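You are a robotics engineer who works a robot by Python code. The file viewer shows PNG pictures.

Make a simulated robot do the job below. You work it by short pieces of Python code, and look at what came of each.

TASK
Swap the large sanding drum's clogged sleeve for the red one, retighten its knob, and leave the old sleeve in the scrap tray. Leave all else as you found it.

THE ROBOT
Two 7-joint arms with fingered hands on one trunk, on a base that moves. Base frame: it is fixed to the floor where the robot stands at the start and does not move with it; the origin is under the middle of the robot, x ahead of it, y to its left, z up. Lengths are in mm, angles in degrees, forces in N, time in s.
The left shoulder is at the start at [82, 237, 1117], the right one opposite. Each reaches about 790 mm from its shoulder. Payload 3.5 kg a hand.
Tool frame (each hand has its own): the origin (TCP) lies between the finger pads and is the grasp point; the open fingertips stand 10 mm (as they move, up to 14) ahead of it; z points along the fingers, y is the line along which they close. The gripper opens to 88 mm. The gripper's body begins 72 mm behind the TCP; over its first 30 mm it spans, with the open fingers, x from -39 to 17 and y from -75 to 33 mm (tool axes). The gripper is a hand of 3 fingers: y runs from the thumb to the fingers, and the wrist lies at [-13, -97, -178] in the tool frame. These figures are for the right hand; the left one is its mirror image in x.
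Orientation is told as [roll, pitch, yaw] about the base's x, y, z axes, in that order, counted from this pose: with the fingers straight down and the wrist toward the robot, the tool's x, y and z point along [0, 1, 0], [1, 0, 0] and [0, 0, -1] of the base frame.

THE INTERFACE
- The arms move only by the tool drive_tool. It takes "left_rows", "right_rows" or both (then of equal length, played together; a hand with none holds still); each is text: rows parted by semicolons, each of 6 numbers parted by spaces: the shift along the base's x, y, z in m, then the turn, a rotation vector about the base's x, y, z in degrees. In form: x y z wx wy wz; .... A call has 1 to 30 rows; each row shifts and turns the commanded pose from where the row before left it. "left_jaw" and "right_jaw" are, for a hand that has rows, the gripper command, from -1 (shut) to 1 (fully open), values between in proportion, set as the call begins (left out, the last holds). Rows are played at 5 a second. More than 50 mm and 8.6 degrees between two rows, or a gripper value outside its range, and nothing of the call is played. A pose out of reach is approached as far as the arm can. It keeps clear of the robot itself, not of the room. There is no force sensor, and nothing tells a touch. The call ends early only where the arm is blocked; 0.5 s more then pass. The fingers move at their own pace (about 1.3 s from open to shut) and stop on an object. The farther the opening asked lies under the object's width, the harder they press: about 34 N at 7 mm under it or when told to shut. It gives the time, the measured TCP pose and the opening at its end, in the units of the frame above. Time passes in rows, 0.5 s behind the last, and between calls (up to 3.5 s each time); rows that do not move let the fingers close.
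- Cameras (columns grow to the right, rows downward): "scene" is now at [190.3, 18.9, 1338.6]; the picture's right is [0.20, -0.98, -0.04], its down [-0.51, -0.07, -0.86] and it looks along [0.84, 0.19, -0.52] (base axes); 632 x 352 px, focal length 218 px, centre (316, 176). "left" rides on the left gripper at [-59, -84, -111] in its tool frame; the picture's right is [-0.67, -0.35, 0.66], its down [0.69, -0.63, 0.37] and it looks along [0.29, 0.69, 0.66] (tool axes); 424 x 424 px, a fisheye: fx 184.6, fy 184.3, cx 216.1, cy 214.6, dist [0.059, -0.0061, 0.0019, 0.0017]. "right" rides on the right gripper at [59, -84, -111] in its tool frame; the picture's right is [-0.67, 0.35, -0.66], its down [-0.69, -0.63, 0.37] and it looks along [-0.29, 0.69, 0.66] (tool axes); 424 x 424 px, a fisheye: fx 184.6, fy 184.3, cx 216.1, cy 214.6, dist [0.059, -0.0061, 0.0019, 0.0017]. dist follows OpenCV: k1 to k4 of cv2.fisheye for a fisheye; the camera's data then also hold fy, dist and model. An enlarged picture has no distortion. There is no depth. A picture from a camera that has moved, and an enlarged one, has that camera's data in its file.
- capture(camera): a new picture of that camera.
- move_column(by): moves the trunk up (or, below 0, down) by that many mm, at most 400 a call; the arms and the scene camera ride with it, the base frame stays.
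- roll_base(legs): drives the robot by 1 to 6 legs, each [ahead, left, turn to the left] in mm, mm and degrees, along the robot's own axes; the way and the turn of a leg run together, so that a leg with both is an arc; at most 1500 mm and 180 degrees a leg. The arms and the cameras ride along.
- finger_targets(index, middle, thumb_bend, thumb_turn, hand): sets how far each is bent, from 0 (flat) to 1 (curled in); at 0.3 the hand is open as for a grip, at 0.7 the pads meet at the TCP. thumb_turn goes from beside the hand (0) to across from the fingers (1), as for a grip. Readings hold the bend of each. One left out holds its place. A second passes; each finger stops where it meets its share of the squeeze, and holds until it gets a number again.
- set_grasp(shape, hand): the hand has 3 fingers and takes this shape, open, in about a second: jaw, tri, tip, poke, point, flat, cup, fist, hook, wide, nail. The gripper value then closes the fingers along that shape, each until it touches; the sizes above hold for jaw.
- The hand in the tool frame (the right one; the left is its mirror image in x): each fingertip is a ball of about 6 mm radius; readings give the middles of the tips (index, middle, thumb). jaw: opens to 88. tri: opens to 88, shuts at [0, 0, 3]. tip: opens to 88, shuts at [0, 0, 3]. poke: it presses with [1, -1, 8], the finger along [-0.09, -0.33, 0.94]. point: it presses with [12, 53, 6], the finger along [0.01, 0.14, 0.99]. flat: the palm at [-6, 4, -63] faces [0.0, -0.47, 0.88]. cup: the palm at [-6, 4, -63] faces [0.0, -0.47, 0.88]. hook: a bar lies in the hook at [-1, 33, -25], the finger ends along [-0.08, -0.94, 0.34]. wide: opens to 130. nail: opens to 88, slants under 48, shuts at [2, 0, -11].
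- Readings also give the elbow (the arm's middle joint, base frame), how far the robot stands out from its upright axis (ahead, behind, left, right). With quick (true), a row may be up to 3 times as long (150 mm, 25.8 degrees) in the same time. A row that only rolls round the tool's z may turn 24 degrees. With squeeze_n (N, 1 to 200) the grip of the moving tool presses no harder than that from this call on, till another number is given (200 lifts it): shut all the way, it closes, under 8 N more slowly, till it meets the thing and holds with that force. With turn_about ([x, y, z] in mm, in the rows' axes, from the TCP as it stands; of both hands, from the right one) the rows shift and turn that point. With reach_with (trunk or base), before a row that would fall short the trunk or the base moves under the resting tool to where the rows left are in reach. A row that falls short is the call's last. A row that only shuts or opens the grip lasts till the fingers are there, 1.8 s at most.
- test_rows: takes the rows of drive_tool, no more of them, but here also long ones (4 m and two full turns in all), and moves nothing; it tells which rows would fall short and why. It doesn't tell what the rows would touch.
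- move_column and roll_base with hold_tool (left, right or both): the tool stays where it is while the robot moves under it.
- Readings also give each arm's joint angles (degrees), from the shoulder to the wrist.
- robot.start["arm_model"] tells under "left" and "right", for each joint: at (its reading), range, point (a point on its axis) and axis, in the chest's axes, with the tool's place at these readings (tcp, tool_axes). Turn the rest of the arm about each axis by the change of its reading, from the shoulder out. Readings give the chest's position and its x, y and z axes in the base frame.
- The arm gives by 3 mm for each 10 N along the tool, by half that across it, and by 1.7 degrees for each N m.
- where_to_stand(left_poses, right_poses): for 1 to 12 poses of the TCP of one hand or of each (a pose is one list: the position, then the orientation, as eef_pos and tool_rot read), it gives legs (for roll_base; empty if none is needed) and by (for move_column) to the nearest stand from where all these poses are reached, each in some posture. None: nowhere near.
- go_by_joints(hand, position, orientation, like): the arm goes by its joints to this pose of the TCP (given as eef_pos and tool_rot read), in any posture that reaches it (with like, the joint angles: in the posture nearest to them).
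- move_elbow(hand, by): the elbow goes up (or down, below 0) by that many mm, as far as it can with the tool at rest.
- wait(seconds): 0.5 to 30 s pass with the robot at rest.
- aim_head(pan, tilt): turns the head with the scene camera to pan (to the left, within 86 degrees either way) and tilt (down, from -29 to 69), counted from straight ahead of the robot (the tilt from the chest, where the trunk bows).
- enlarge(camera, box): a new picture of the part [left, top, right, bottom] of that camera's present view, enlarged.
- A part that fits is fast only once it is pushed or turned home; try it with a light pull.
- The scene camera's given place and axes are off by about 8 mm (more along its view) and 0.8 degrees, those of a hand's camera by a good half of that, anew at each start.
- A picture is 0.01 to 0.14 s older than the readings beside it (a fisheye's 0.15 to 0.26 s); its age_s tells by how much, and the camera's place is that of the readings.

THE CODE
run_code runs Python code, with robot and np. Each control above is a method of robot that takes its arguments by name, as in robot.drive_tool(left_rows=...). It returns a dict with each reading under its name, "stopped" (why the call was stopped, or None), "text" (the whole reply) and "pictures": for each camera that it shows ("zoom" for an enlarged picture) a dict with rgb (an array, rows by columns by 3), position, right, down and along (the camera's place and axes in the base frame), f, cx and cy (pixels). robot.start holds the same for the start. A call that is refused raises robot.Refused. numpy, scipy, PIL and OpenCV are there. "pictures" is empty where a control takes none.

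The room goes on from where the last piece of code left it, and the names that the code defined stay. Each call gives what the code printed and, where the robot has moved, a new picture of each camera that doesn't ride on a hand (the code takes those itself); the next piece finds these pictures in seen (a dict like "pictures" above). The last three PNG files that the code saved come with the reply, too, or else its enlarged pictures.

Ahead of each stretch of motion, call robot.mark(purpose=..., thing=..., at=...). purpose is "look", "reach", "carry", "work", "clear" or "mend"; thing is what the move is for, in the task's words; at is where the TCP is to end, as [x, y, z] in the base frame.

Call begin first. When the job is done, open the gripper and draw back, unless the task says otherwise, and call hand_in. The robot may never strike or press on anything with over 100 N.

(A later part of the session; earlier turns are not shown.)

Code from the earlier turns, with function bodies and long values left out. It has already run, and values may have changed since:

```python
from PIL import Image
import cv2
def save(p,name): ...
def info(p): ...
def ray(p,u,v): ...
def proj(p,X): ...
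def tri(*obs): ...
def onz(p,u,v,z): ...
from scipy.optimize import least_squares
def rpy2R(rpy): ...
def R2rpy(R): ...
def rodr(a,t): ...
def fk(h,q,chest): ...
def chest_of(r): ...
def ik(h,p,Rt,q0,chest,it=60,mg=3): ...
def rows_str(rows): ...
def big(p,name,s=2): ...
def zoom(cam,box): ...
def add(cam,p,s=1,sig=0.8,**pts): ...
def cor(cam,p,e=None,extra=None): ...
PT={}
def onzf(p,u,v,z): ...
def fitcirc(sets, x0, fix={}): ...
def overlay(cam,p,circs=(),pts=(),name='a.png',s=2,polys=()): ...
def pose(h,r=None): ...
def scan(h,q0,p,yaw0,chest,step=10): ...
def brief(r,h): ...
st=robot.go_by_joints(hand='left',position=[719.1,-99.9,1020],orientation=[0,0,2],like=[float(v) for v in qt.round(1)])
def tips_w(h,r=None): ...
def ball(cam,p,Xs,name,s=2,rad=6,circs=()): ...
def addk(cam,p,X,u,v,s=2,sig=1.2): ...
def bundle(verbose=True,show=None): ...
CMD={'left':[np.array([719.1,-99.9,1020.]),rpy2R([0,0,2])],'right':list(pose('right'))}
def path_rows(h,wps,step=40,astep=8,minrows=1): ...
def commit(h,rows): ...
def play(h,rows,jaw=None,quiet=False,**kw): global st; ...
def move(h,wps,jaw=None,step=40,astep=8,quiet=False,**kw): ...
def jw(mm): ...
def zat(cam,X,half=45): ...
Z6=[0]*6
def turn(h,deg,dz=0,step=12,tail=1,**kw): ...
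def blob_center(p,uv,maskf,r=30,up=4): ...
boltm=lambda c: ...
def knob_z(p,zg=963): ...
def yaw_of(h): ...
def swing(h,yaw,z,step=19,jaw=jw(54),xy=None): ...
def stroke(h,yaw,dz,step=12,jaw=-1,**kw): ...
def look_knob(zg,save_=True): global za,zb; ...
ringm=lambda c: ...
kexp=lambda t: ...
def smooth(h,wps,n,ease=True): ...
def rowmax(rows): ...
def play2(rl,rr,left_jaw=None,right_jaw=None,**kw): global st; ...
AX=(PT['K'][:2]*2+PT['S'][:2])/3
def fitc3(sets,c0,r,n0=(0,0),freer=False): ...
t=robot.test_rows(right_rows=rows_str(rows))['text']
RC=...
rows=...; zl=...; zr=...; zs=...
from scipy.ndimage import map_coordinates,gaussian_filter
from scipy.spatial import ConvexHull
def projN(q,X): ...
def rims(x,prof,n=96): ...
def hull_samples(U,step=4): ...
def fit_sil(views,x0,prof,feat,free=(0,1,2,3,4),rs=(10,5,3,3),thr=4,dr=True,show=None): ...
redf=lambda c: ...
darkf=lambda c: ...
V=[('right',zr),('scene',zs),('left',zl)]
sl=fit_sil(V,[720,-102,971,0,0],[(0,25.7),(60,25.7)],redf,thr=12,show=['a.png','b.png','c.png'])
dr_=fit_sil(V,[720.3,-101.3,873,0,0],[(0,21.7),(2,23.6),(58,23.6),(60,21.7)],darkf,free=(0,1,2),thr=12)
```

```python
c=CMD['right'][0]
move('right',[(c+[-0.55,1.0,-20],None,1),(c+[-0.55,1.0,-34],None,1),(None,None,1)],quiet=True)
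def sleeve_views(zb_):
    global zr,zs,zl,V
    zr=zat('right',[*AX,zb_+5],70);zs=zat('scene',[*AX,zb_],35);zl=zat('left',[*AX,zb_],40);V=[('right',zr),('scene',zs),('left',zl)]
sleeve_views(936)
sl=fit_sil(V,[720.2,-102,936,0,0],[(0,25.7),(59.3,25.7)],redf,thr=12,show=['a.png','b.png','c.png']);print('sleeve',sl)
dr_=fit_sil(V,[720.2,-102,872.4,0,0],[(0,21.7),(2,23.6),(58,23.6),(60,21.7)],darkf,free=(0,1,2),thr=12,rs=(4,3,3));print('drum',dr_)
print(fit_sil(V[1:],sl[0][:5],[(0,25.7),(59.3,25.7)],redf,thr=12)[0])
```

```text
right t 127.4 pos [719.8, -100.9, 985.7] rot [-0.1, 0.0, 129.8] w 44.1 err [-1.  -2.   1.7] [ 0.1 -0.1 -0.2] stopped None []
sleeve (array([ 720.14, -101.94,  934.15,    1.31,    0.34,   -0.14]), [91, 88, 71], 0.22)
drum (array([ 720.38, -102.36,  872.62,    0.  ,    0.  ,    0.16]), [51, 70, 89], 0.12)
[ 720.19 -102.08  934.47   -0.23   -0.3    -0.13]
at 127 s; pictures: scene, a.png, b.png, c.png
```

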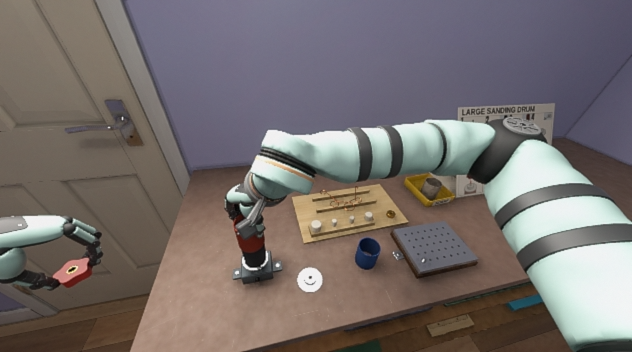

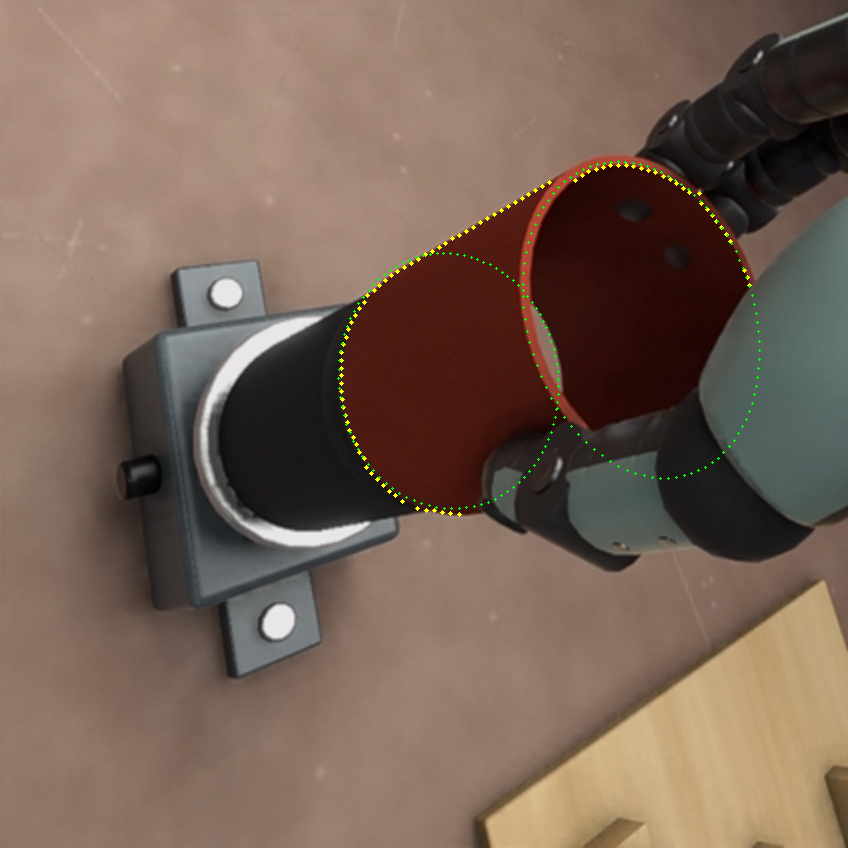

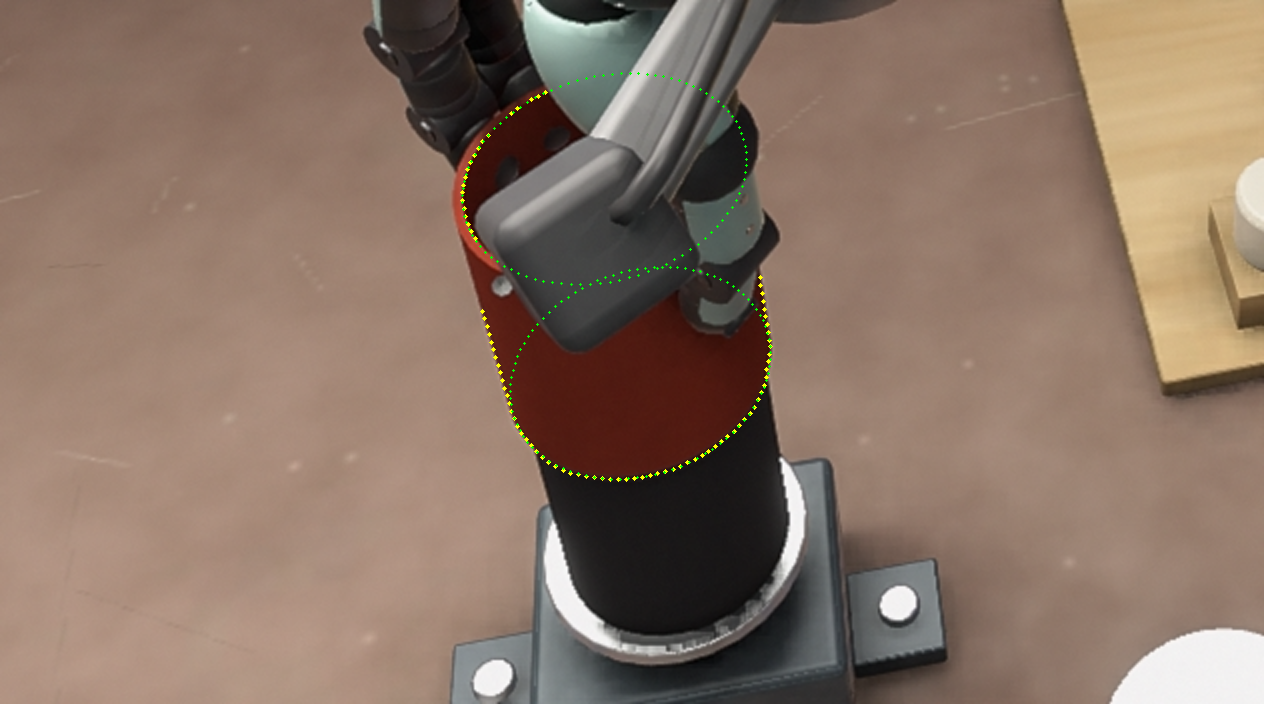

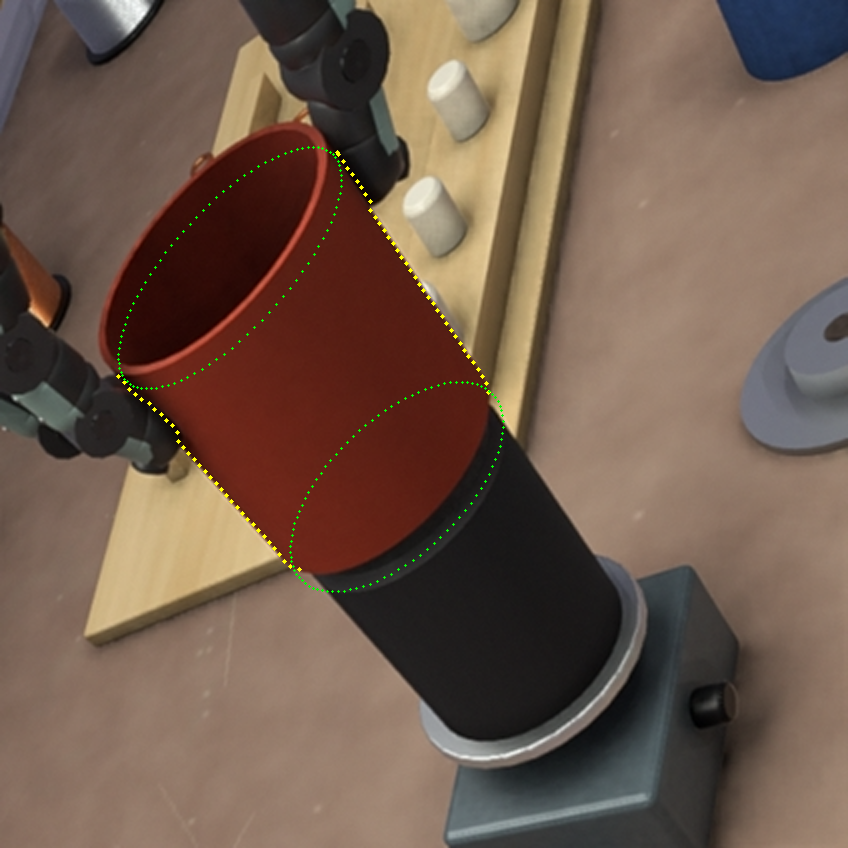

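```python
robot.mark(purpose='work',thing='red sleeve',at=[719.5,-101.5,922])
play('right',[[0.0001,-0.0002,-.002,0,0,0],[0,0,-.003,0,0,0],[0,0,-.004,0,0,0],[0,0,-.007,0,0,0],[0,0,-.009,0,0,0],Z6,Z6])
sleeve_views(915)
ball('right',zr,[],'a.png');ball('left',zl,[],'b.png',circs=[[720.2,-102,pose('right')[0][2]-50,25.7]])
```

```text
right t 129.0 pos [719.2, -101.6, 959.3] rot [-0.1, 0.0, 129.8] w 44.1 err [-1.6 -2.5  0.3] [ 0.1 -0.1 -0.2] stopped None []
   tips [[4.8, 27.6, 3.4], [-9.4, 28.6, 3.2], [-0.1, -30.0, 2.6]] q [97.8, 47.5, -76.3, 114.3, -136.0, 73.1, -144.0] elbow [1075.5, -210.4, 1159.3]
at 129 s; pictures: scene, a.png, b.png
```

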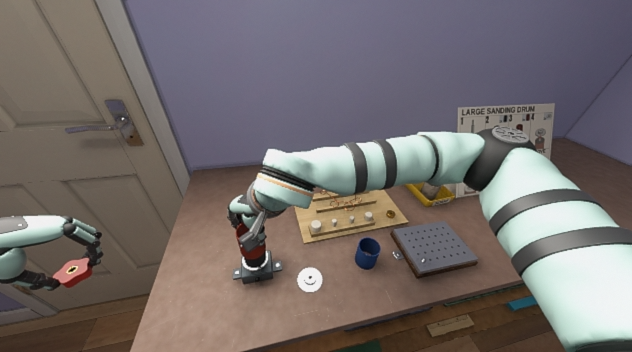

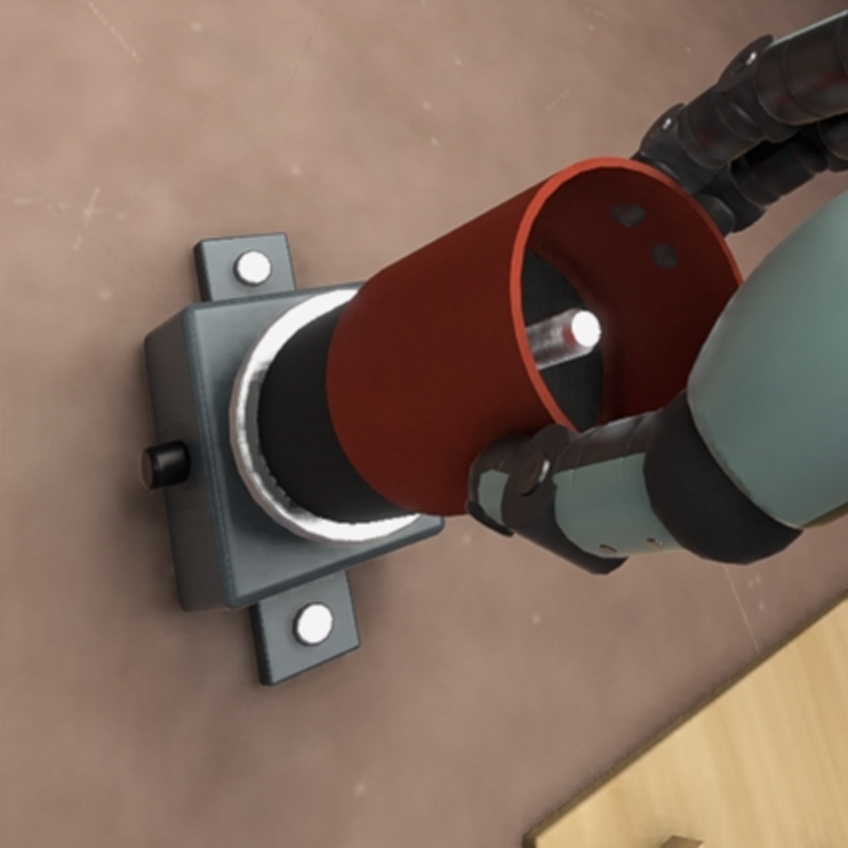

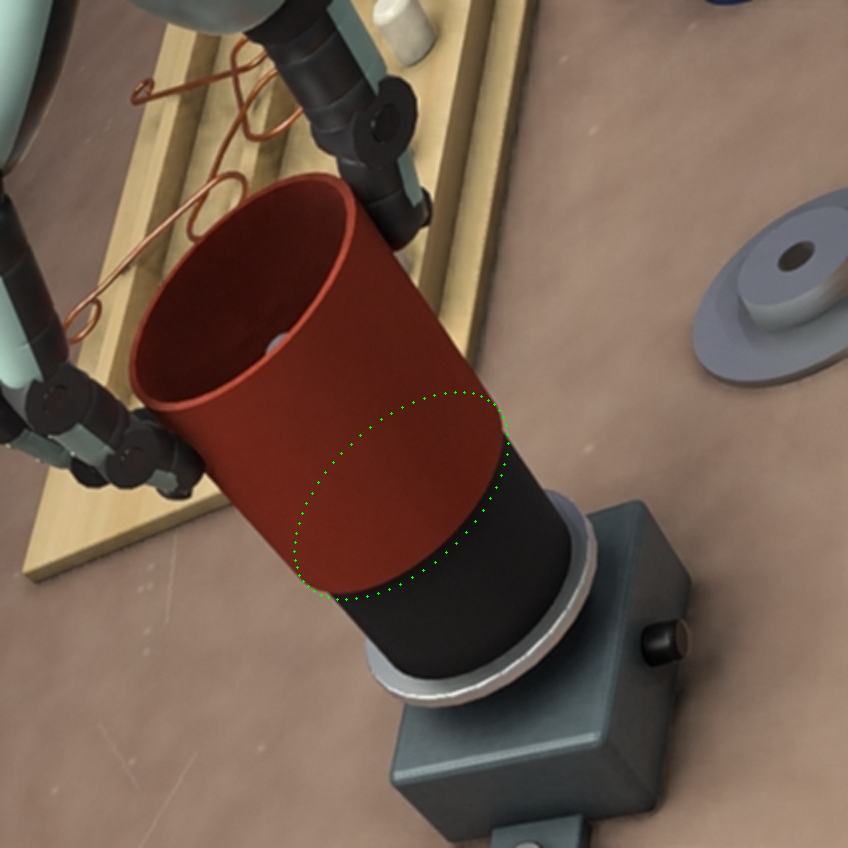

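```python
play('right',[[0,0,-.008,0,0,0],[0,0,-.011,0,0,0],[0,0,-.009,0,0,0],[0,0,-.006,0,0,0],[0,0,-.004,0,0,0],[0,0,-.002,0,0,0],Z6,Z6])
sleeve_views(905)
ball('right',zr,[],'a.png');ball('left',zl,[],'b.png',circs=[[720.2,-102,932.3,25.7],[720.2,-102,872.6,25.7]])
```

```text
right t 130.7 pos [719.7, -101.1, 922.9] rot [-0.1, -0.2, 129.8] w 43.7 err [-1.1 -2.   3.9] [ 0.2  0.1 -0.2] stopped None []
   tips [[4.8, 27.6, 3.4], [-9.4, 28.6, 3.2], [-0.7, -29.3, 3.9]] q [93.3, 46.0, -77.9, 114.2, -141.7, 71.3, -141.9] elbow [1073.6, -208.7, 1135.3]
at 131 s; pictures: scene, a.png, b.png
```

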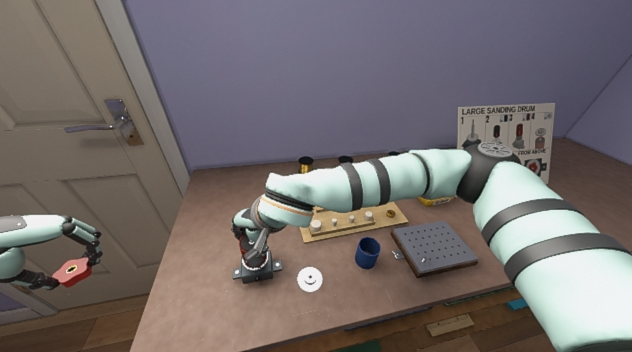

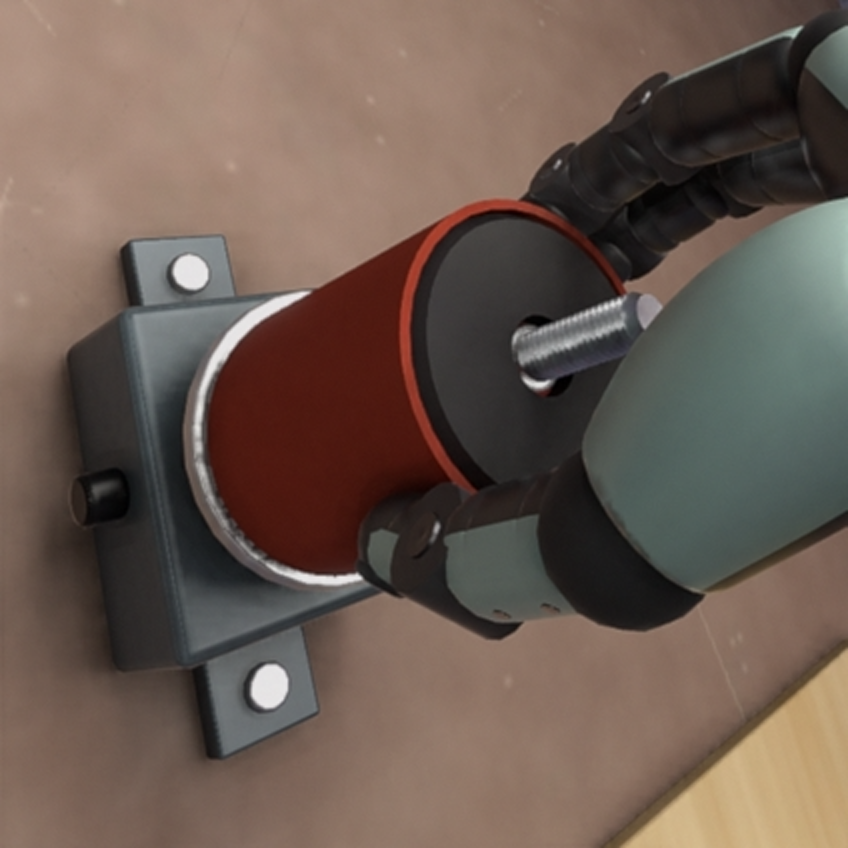

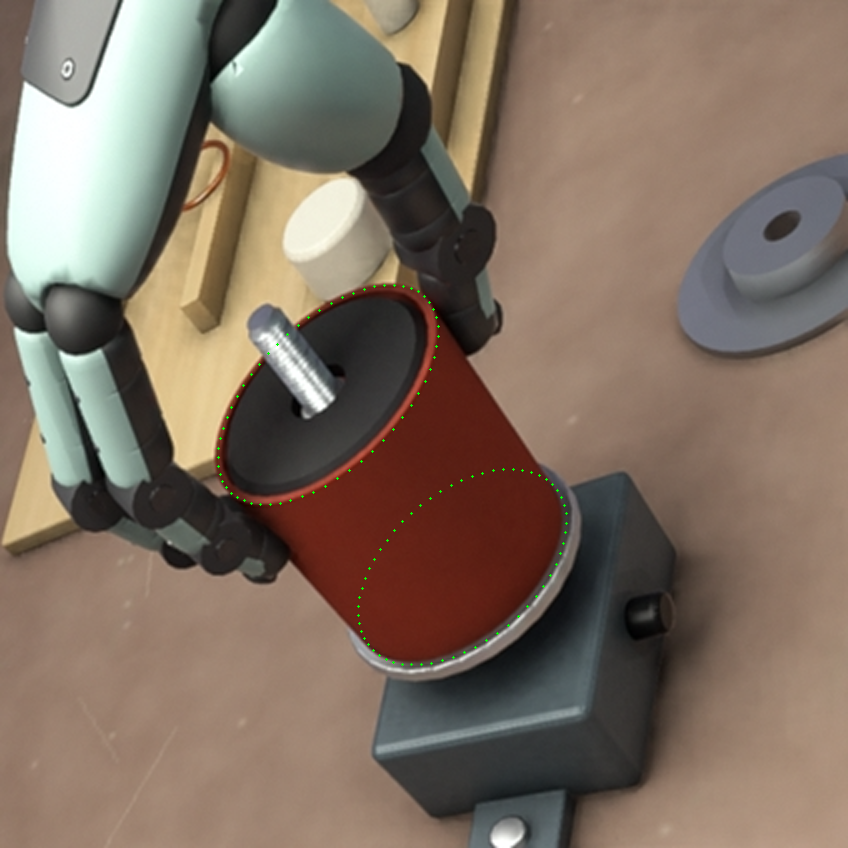

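```python
zw1=zat('scene',[833,-153,826],18);zw2=zat('left',[833,-153,826],18)
brightf=lambda c:c[...,2]
bluef=lambda c:3*(c[...,2]-c[...,0])+0.3*c[...,2]
w=fit_sil([('scene',zw1),('left',zw2)],[833,-153,820.8,0,0],[(0,28.5),(3,28.5)],bluef,free=(0,1,2),thr=3,rs=(14,6,3,3),show=['a.png','b.png']);print(w)
```

```text
(array([ 833.46, -151.72,  820.11,    0.  ,    0.  ,   -0.2 ]), [187, 151], 0.14)
at 131 s; pictures: a.png, b.png
```

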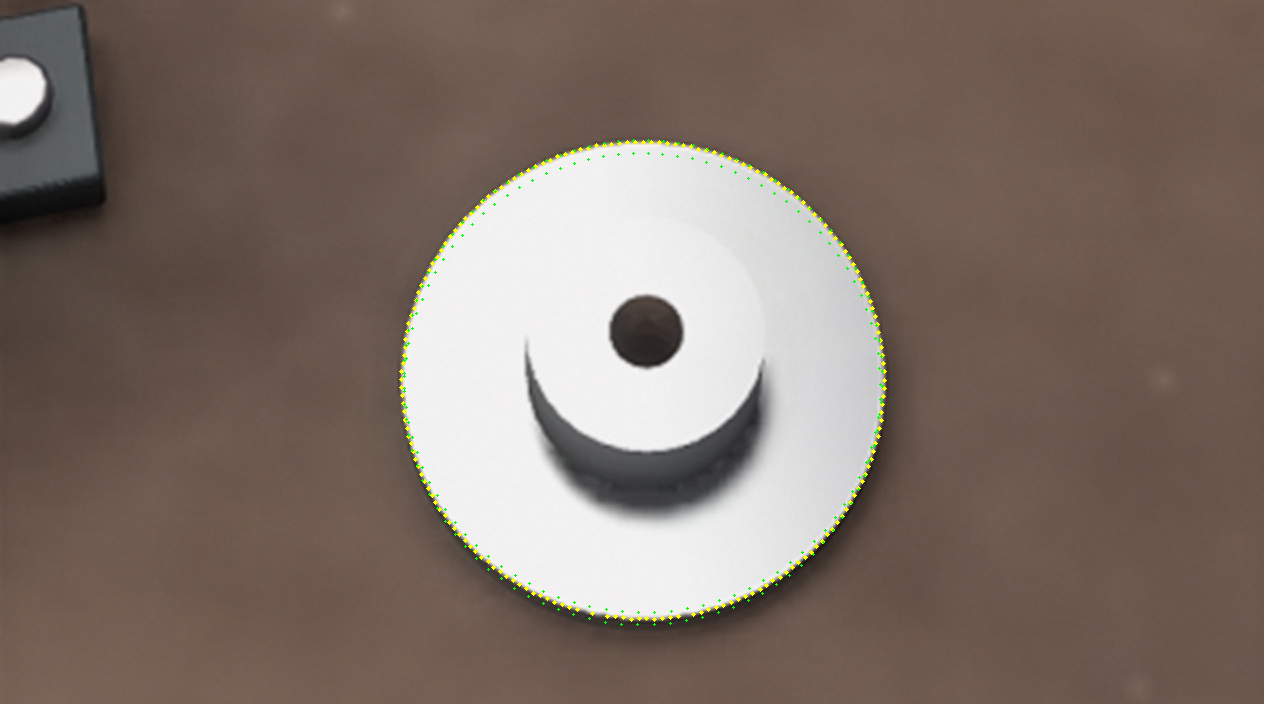

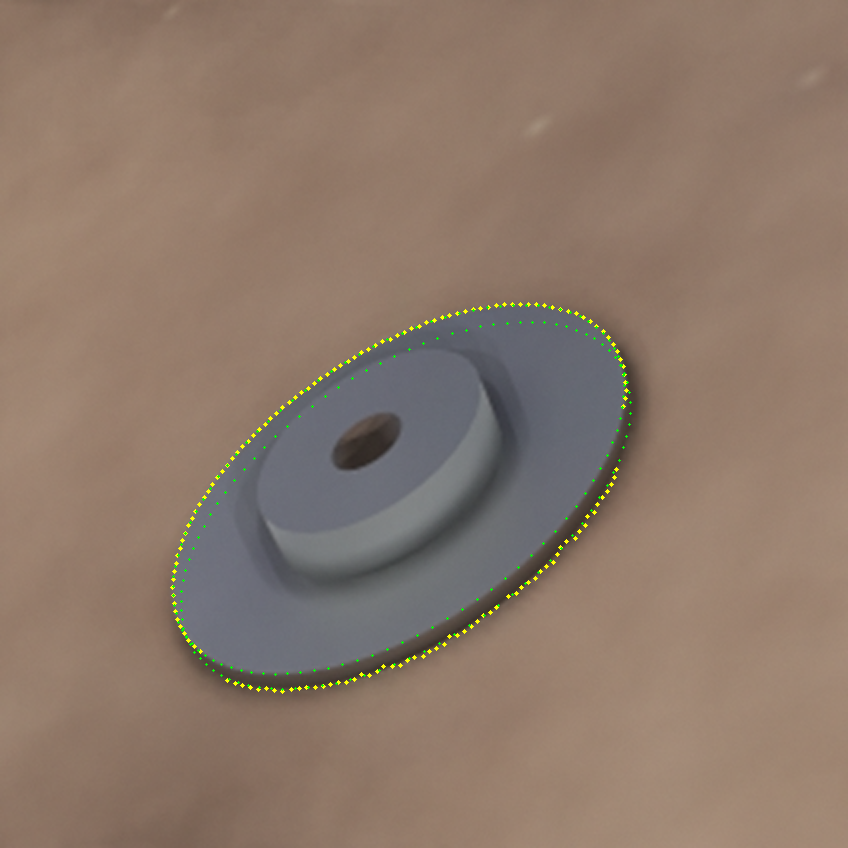

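```python
robot.mark(purpose='clear',thing='red sleeve',at=[720,-102,975])
play('right',[[0,0,.002,0,0,0],Z6,Z6,[0,0,.012,0,0,0],[0,0,.024,0,0,0],[0.004,-0.002,.02,0,0,0]],jaw=jw(70),quiet=True)
robot.mark(purpose='reach',thing='washer',at=[832,-152,835])
rows=smooth('right',[([775,-124,980],None),([828,-147,930],None),([833.4,-150,885],None),([833.4,-150,848],None,1.3)],10)
sv=CMD['right'];commit('right',rows);rows+=path_rows('right',[([833.4,-150,838.5],None,1),([833.4,-150,834],None,1)])+[Z6,Z6];CMD['right']=sv
print(rowmax(rows));play('right',rows,jaw=jw(35))
WC=np.array([833.5,-151.8])
zr=zat('right',[*WC,828],45);ball('right',zr,tips_w('right'),'a.png',circs=[[*WC,823.3,28.4],[*WC,833.3,14]])
zl=zat('left',[*WC,830],18);ball('left',zl,tips_w('right'),'b.png',circs=[[*WC,823.3,28.4],[*WC,833.3,14]])
```

```text
right t 132.5 pos [722.4, -103.1, 979.2] rot [-0.1, 0.0, 129.8] w 69.8 err [-2.5 -2.   2.2] [ 0.1 -0.1 -0.2] stopped None []
(np.float64(28.5), np.float64(0.0))
right t 135.4 pos [833.3, -151.2, 836.2] rot [-0.1, 0.0, 129.8] w 35.7 err [-0.1 -1.2  2.2] [ 0.1 -0.1 -0.2] stopped None []
   tips [[4.8, 23.4, 3.3], [-9.5, 22.7, 2.7], [0.4, -24.1, 1.9]] q [75.0, 64.2, -81.2, 129.9, -155.7, 61.7, -138.2] elbow [1178.3, -277.6, 1092.5]
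at 135 s; pictures: scene, a.png, b.png
```

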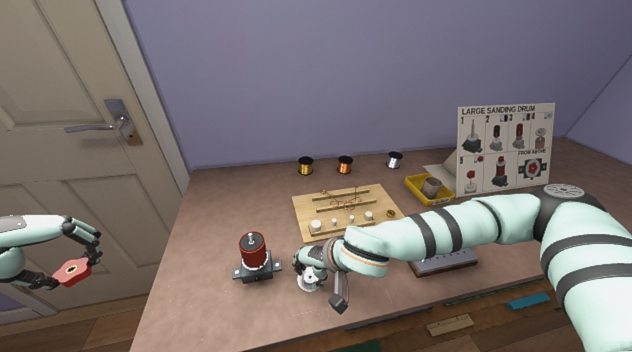

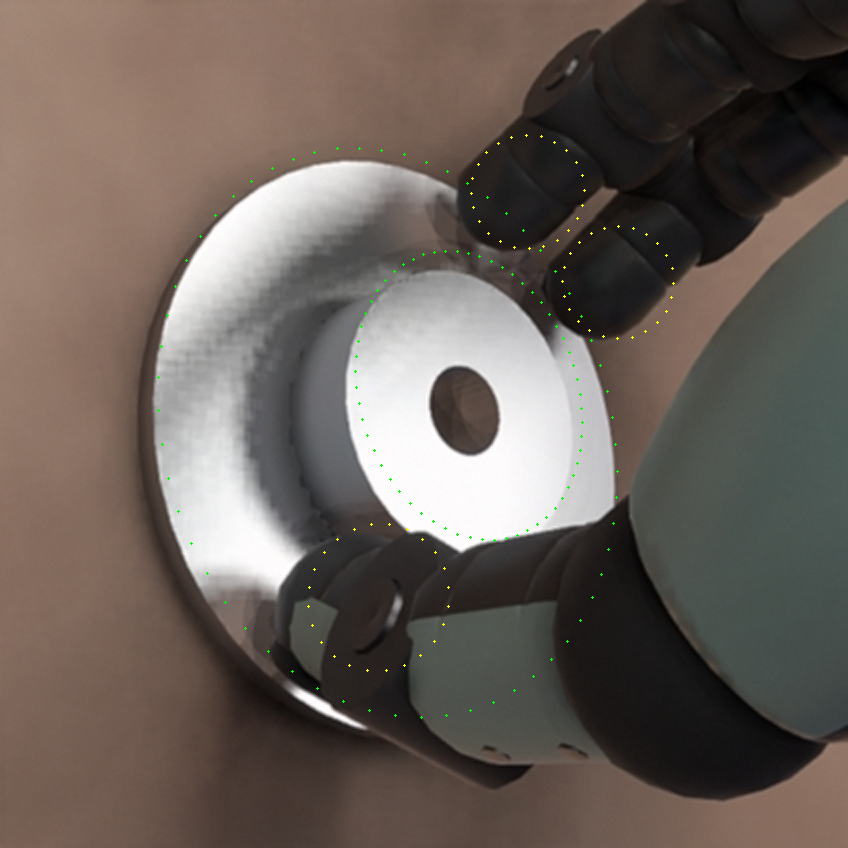

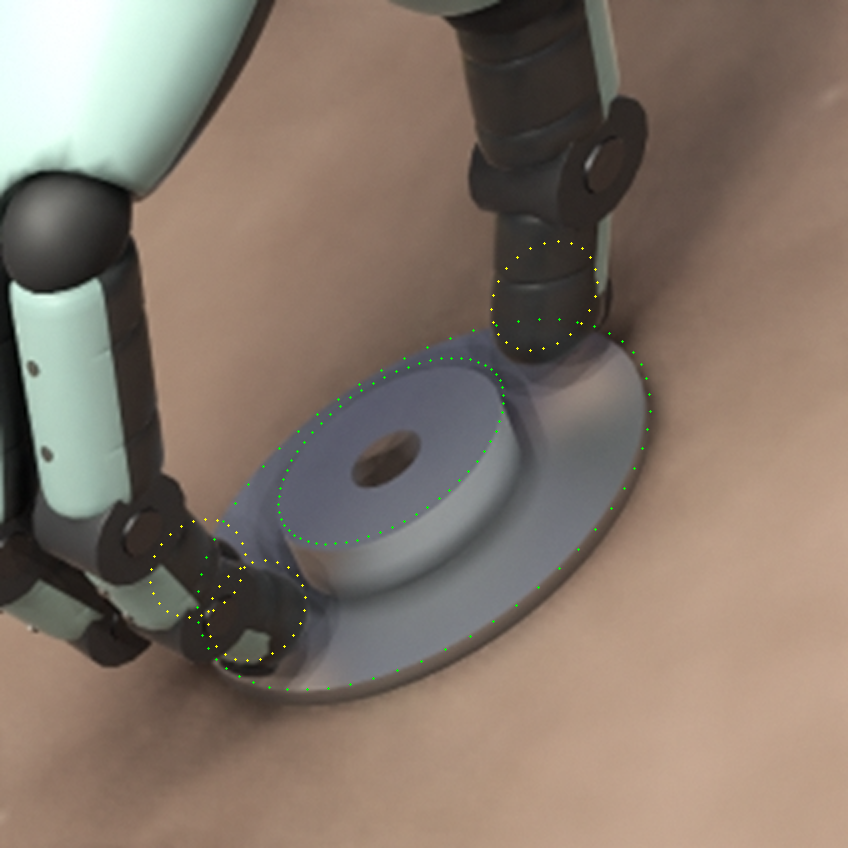

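```python
play('right',[[-0.0004,-0.0003,-.0015,0,0,0],Z6],quiet=True)
play('right',[Z6]*5,jaw=-1,squeeze_n=20)
zg=zat('right',[*WC,828],45)
tp=np.array(st['right_fingertips'])
if tp[:2,1].max()<21 and 14<st['right_width']<28:
    robot.mark(purpose='carry',thing='washer',at=[719,-102.5,947])
    rows=[[0,0,.004,0,0,0],[0,0,.012,0,0,0]];sv=CMD['right'];commit('right',rows)
    rows+=smooth('right',[([830,-149,890],None),([818,-143,950],None),([770,-121,984],None),([720,-100.8,977],None,1.4)],11)+[Z6]*3;CMD['right']=sv
    print(rowmax(rows));play('right',rows)
    zr=zat('right',[*AX,955],55);ball('right',zr,[],'a.png')
    zl=zat('left',[*AX,955],24);ball('left',zl,[],'b.png')
    zs=zat('scene',[*AX,950],22);ball('scene',zs,[],'c.png')
```

```text
right t 136.7 pos [832.9, -152.8, 834.8] rot [-0.1, 0.0, 129.8] w 35.7 err [-0.1 -2.5  2.3] [ 0.1 -0.1 -0.2] stopped None []
right t 138.3 pos [833.2, -152.1, 832.3] rot [-0.1, 0.0, 129.8] w 20.5 err [ 0.2 -1.8 -0.2] [ 0.1 -0.1 -0.2] stopped None []
   tips [[4.6, 15.2, 3.1], [-9.3, 16.1, 2.7], [1.2, -16.8, 2.6]] q [74.8, 63.9, -81.3, 129.8, -156.3, 61.7, -138.0] elbow [1173.6, -275.4, 1087.3]
(np.float64(26.4), np.float64(0.0))
right t 141.6 pos [717.6, -103.5, 977.8] rot [-0.1, 0.0, 129.8] w 17.5 err [-2.4 -2.7  0.8] [ 0.1 -0.1 -0.2] stopped None []
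   tips [[5.2, 14.4, 2.3], [-10.3, 16.2, 3.4], [-0.8, -16.2, 2.0]] q [100.0, 48.1, -75.3, 114.4, -133.6, 74.4, -144.9] elbow [1075.6, -214.7, 1172.7]
at 142 s; pictures: scene, a.png, b.png, c.png
```

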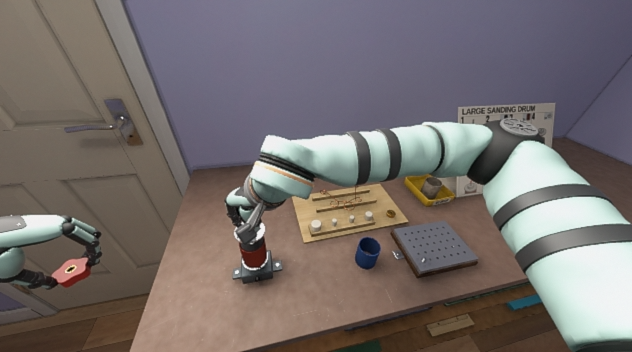

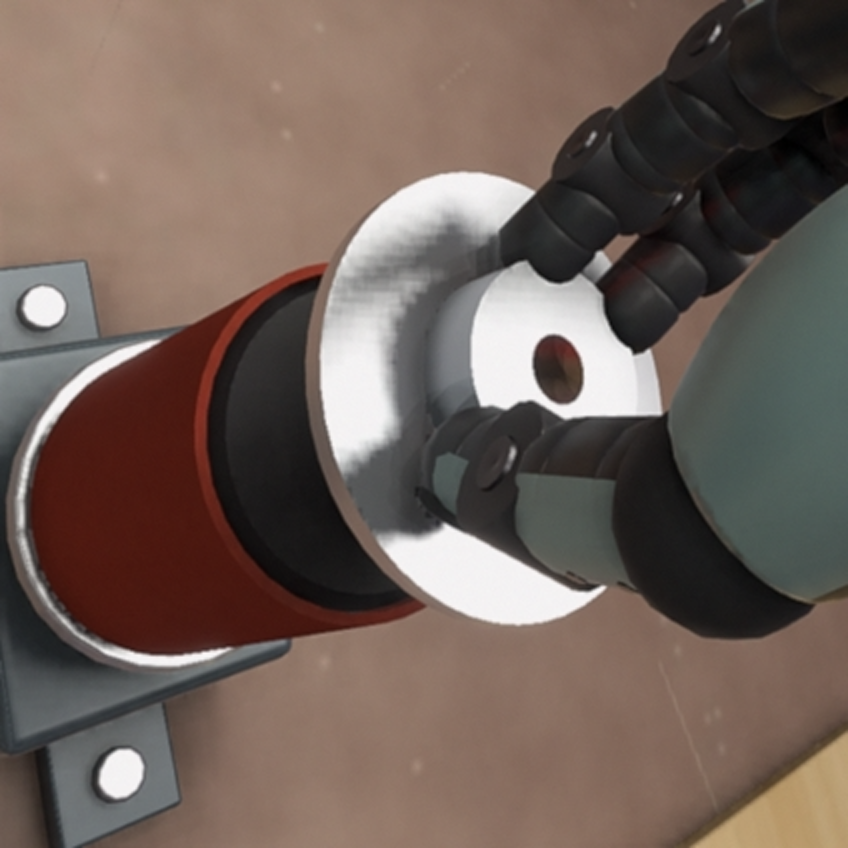

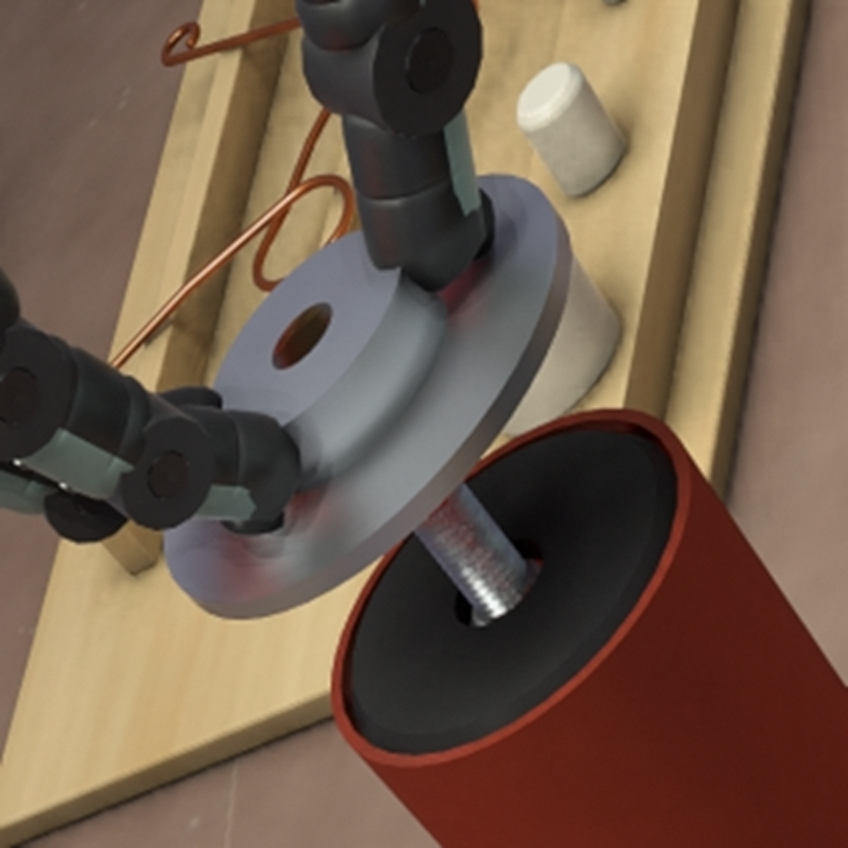

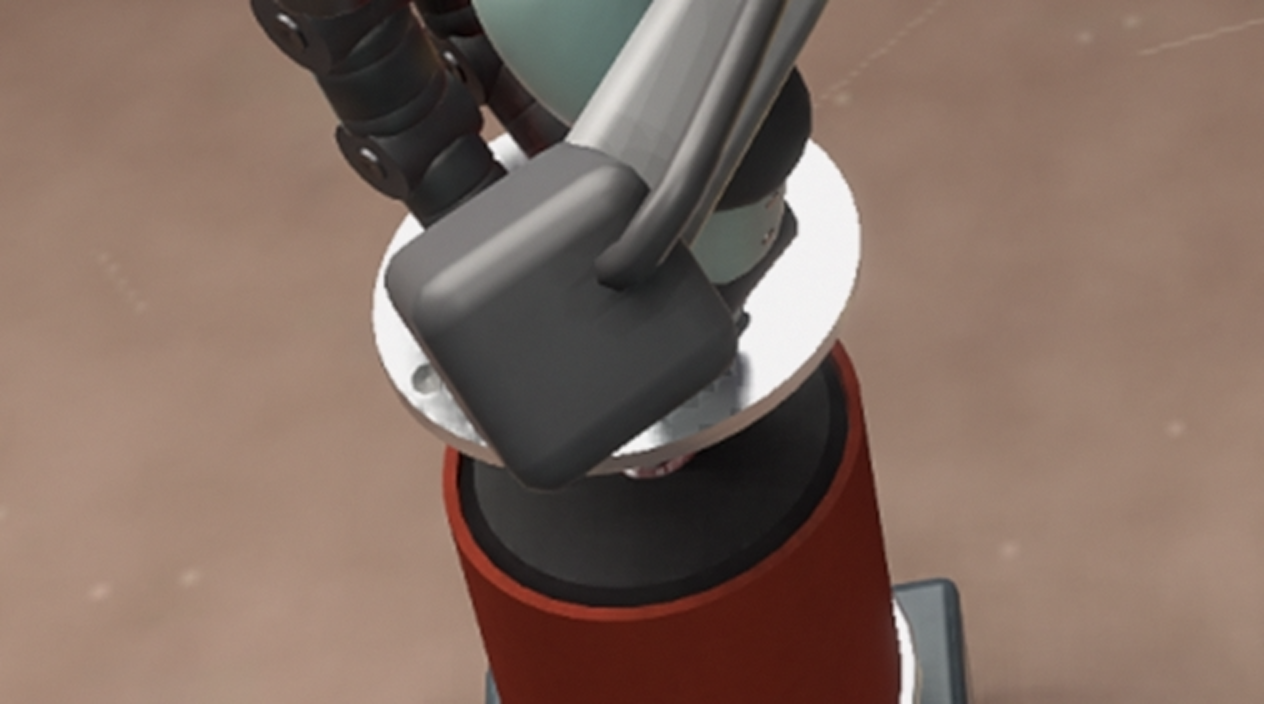

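```python
def circ_pts(c,tilt,h,r,n=240):
    return rims(np.r_[c,tilt],[(h,r)],n)
def dist_to_curve(U,pts):
    out=[]
    for e in pts:
        i=int(np.argmin(np.linalg.norm(U-e,axis=1)));t=U[(i+1)%len(U)]-U[i-1];t/=np.linalg.norm(t);d=e-U[i];out.append(d[0]*t[1]-d[1]*t[0])
    return np.array(out)
def refine(p,pts,U,R_=2.5):
    f=gaussian_filter(p['rgb'].astype(float),(0.6,0.6,0));out=[];s=np.arange(-R_,R_+.01,.1)
    for e in pts:
        i=int(np.argmin(np.linalg.norm(U-e,axis=1)));t=U[(i+1)%len(U)]-U[i-1];t/=np.linalg.norm(t);n=np.array([t[1],-t[0]])
        g=0
        for o in (-1,0,1):
            G=e+o*t+s[:,None]*n;V_=np.array([map_coordinates(f[...,k],[G[:,1]-.5,G[:,0]-.5],order=3,mode='nearest') for k in range(3)])
            g=g+np.linalg.norm(np.gradient(V_,axis=1),axis=0)
        j=int(np.argmax(g*np.exp(-s**2/(2*2.0**2))));out.append(e+s[j]*n)
    return np.array(out)
def joint_fit(views,items,x0,pri,verbose=True):
    """views: {name:(cam,pic)}; items: (view, model(x)->Nx3 curve or point, pts in 2x px); x0 with priors pri"""
    names=list(views);nx=len(x0);x0=np.array(x0,float);pri=np.array(pri,float)
    Q0={n:cor(*views[n]) for n in names};P=[]
    for v,m,pts in items:
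        M=m(x0);pts=np.array(pts,float)/2
        P.append(pts if M.ndim==1 else refine(views[v][1],pts,projN(Q0[v],M),1.5))
    def f(y):
        x=y[:nx];Q={n:cor(*views[n],extra=y[nx+6*i:nx+6*i+6]) for i,n in enumerate(names)};res=[]
        for (v,m,_),pts in zip(items,P):
            M=m(x)
            res+=list((projN(Q[v],M[None])[0]-pts[0])/0.4) if M.ndim==1 else list(dist_to_curve(projN(Q[v],M),pts)/0.6)
        return np.r_[res,(x-x0)/pri,y[nx:]/np.tile([.7,.7,.7,.12,.12,.12],len(names))]
    s=least_squares(f,np.r_[x0,np.zeros(6*len(names))],loss='soft_l1',diff_step=None);sd=np.sqrt(np.diag(np.linalg.inv(s.jac.T@s.jac)))
    if verbose:print('x',s.x[:nx].round(2),'\nsd',sd[:nx].round(2),'rms',np.sqrt(np.mean(s.fun**2)).round(2),'\ncam',s.x[nx:].reshape(-1,6).round(2))
    return s.x[:nx]
SP=np.array([720.1,-101.8])
def spindle_sil(v):
    o=cor(*views[v])['position'];d=np.r_[SP,940]-o;a=np.cross(d,[0,0,1]);a/=np.linalg.norm(a);z=np.linspace(925,960,60)
    return lambda x:np.r_[np.c_[np.tile(SP+a[:2]*x[10],(60,1)),z],np.c_[np.tile(SP-a[:2]*x[10],(60,1)),z[::-1]]]
views={'r':('right',zr),'l':('left',zl),'s':('scene',zs)}
Wtop=lambda x:circ_pts(x[:3],x[3:5],3,x[5]);Wbot=lambda x:circ_pts(x[:3],x[3:5],0,x[5])
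Whole=lambda x:circ_pts(x[:3],x[3:5],x[9],0,4)[0];Stop=lambda x:circ_pts([x[6],x[7],x[8]],[0,0],0,25.7)
items=[('r',Wtop,[(320,370),(330,290),(362,222),(410,183),(465,172),(520,182),(655,370),(596,595),(560,618),(515,625),(460,610),(405,570),(355,500),(328,430)]),
 ('l',Wtop,[(167,555),(180,582),(215,598),(275,588),(350,545),(440,465),(515,365),(556,270),(555,215),(530,182),(495,174)]),
 ('l',Wbot,[(240,619),(300,602),(380,557),(470,470),(540,365),(570,280)]),
 ('s',Wtop,[(373,310),(382,262),(402,222),(385,375),(425,422),(620,455),(700,433),(780,380),(840,312),(861,240),(850,185),(820,145)]),
 ('r',Whole,[(558,369)]),('l',Whole,[(302,336)]),
 ('r',Stop,[(194,440),(205,365),(240,305),(290,272),(205,510),(245,578),(300,615),(360,626),(405,616)]),
 ('l',Stop,[(332,690),(345,630),(375,570),(500,445),(560,418),(620,408),(668,425),(690,480),(672,560),(610,655),(520,728),(430,763),(375,762)]),
 ('s',Stop,[(443,490),(462,545),(520,597),(600,620),(690,606),(780,555),(845,470),(861,400),(845,350)]),
 ('r',lambda x:PT['B1'],[(42,307)]),('r',lambda x:PT['B2'],[(119,774)]),
 ('l',spindle_sil('l'),[(420,540),(440,568),(462,598),(470,490),(495,520),(520,555)])]
xw=joint_fit(views,items,[720,-102,965,0,0,28.4,720.1,-101.8,932.2,13,4],[9,9,9,9,9,.3,.5,.5,.5,.7,.3])
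```

```text
x [ 720.68 -101.68  964.43    1.05    2.79   28.38  720.39 -101.75  932.95
   11.89    3.97] 
sd [0.22 0.18 0.4  0.18 0.21 0.06 0.2  0.15 0.43 0.11 0.06] rms 1.16 
cam [[-0.02 -0.6   1.14  0.04  0.06  0.02]
 [ 0.11 -0.59  0.36 -0.01  0.13 -0.  ]
 [-0.26  0.05  1.82 -0.04  0.01 -0.01]]
at 142 s; pictures: none, as the robot has not moved
```

```python
robot.mark(purpose='work',thing='washer',at=[718,-103,946])
rows=[[-.0007,-.0007,-.004,2.6,-1.0,0],[0,0,-.003,0,0,0],[0,0,-.002,0,0,0],[0,0,-.002,0,0,0],[0,0,-.002,0,0,0],[0,0,-.002,0,0,0],Z6,Z6]
play('right',rows)
zr=zat('right',[*AX,945],50);ball('right',zr,[],'a.png')
zl=zat('left',[*AX,948],24);ball('left',zl,[],'b.png',circs=[[*SP,949.4,28.4],[*SP,952.4,28.4]])
```

```text
right t 143.5 pos [718.1, -103.7, 962.9] rot [-2.3, -1.3, 130.1] w 17.2 err [-1.2 -2.2  0.9] [-0.1  0.1  0.1] stopped None []
   tips [[5.8, 14.1, 3.2], [-9.9, 16.2, 2.7], [0.7, -17.3, 1.8]] q [99.2, 47.4, -76.6, 116.2, -139.1, 74.9, -142.7] elbow [1073.1, -213.6, 1162.1]
at 144 s; pictures: scene, a.png, b.png
```

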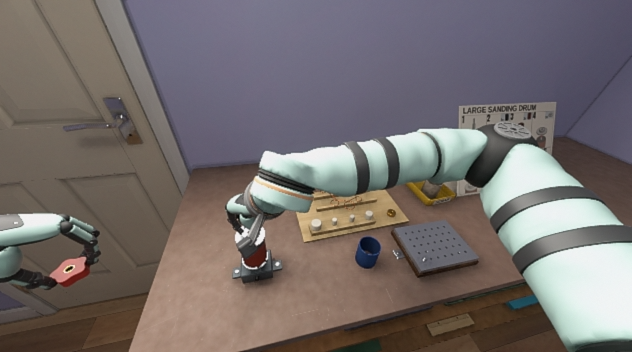

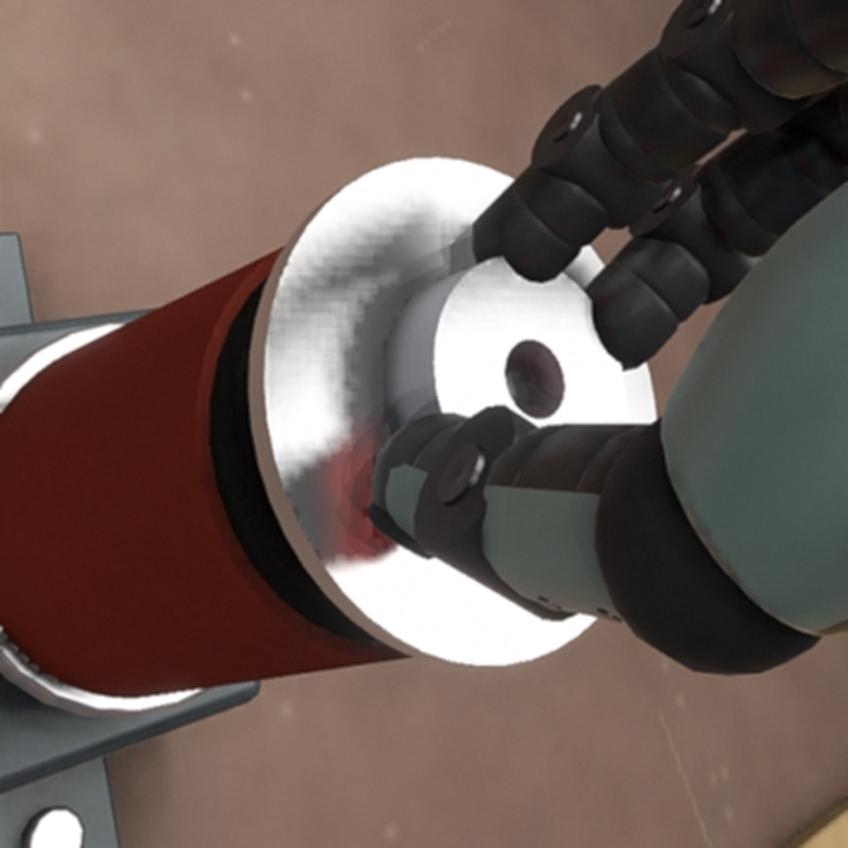

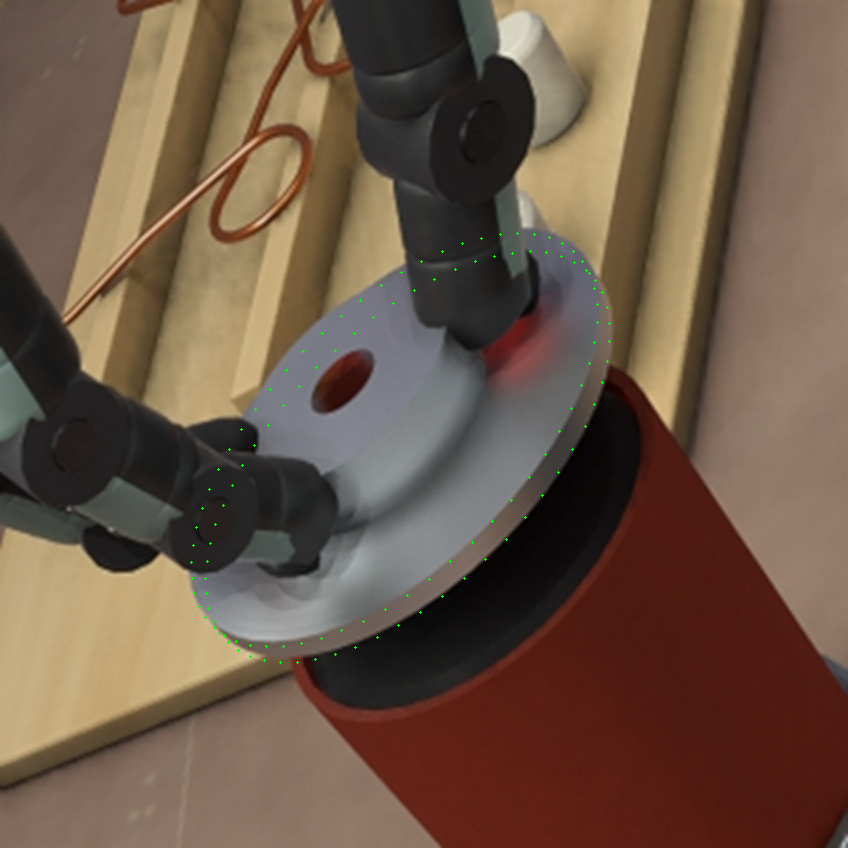

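```python
play('right',[[0,0,-.004,0,0,0],[0,0,-.006,0,0,0],[0,0,-.005,0,0,0],[0,0,-.0025,0,0,0],Z6,Z6])
zr=zat('right',[*AX,940],50);ball('right',zr,[],'a.png')
zl=zat('left',[*AX,940],24);ball('left',zl,[],'b.png',circs=[[*SP,935.8,28.4]])
zk=zat('left',pose('left')[0],40);big(zk,'c.png')
```

```text
right t 144.8 pos [717.3, -102.9, 947.4] rot [-2.2, -1.3, 130.1] w 17.6 err [-2.  -1.4  2.9] [-0.2  0.2  0.1] stopped None []
   tips [[5.8, 14.1, 3.2], [-9.1, 16.0, 2.7], [0.2, -16.8, 2.1]] q [97.5, 46.8, -77.8, 116.1, -141.2, 73.8, -141.6] elbow [1072.3, -212.1, 1152.1]
at 145 s; pictures: scene, a.png, b.png, c.png
```

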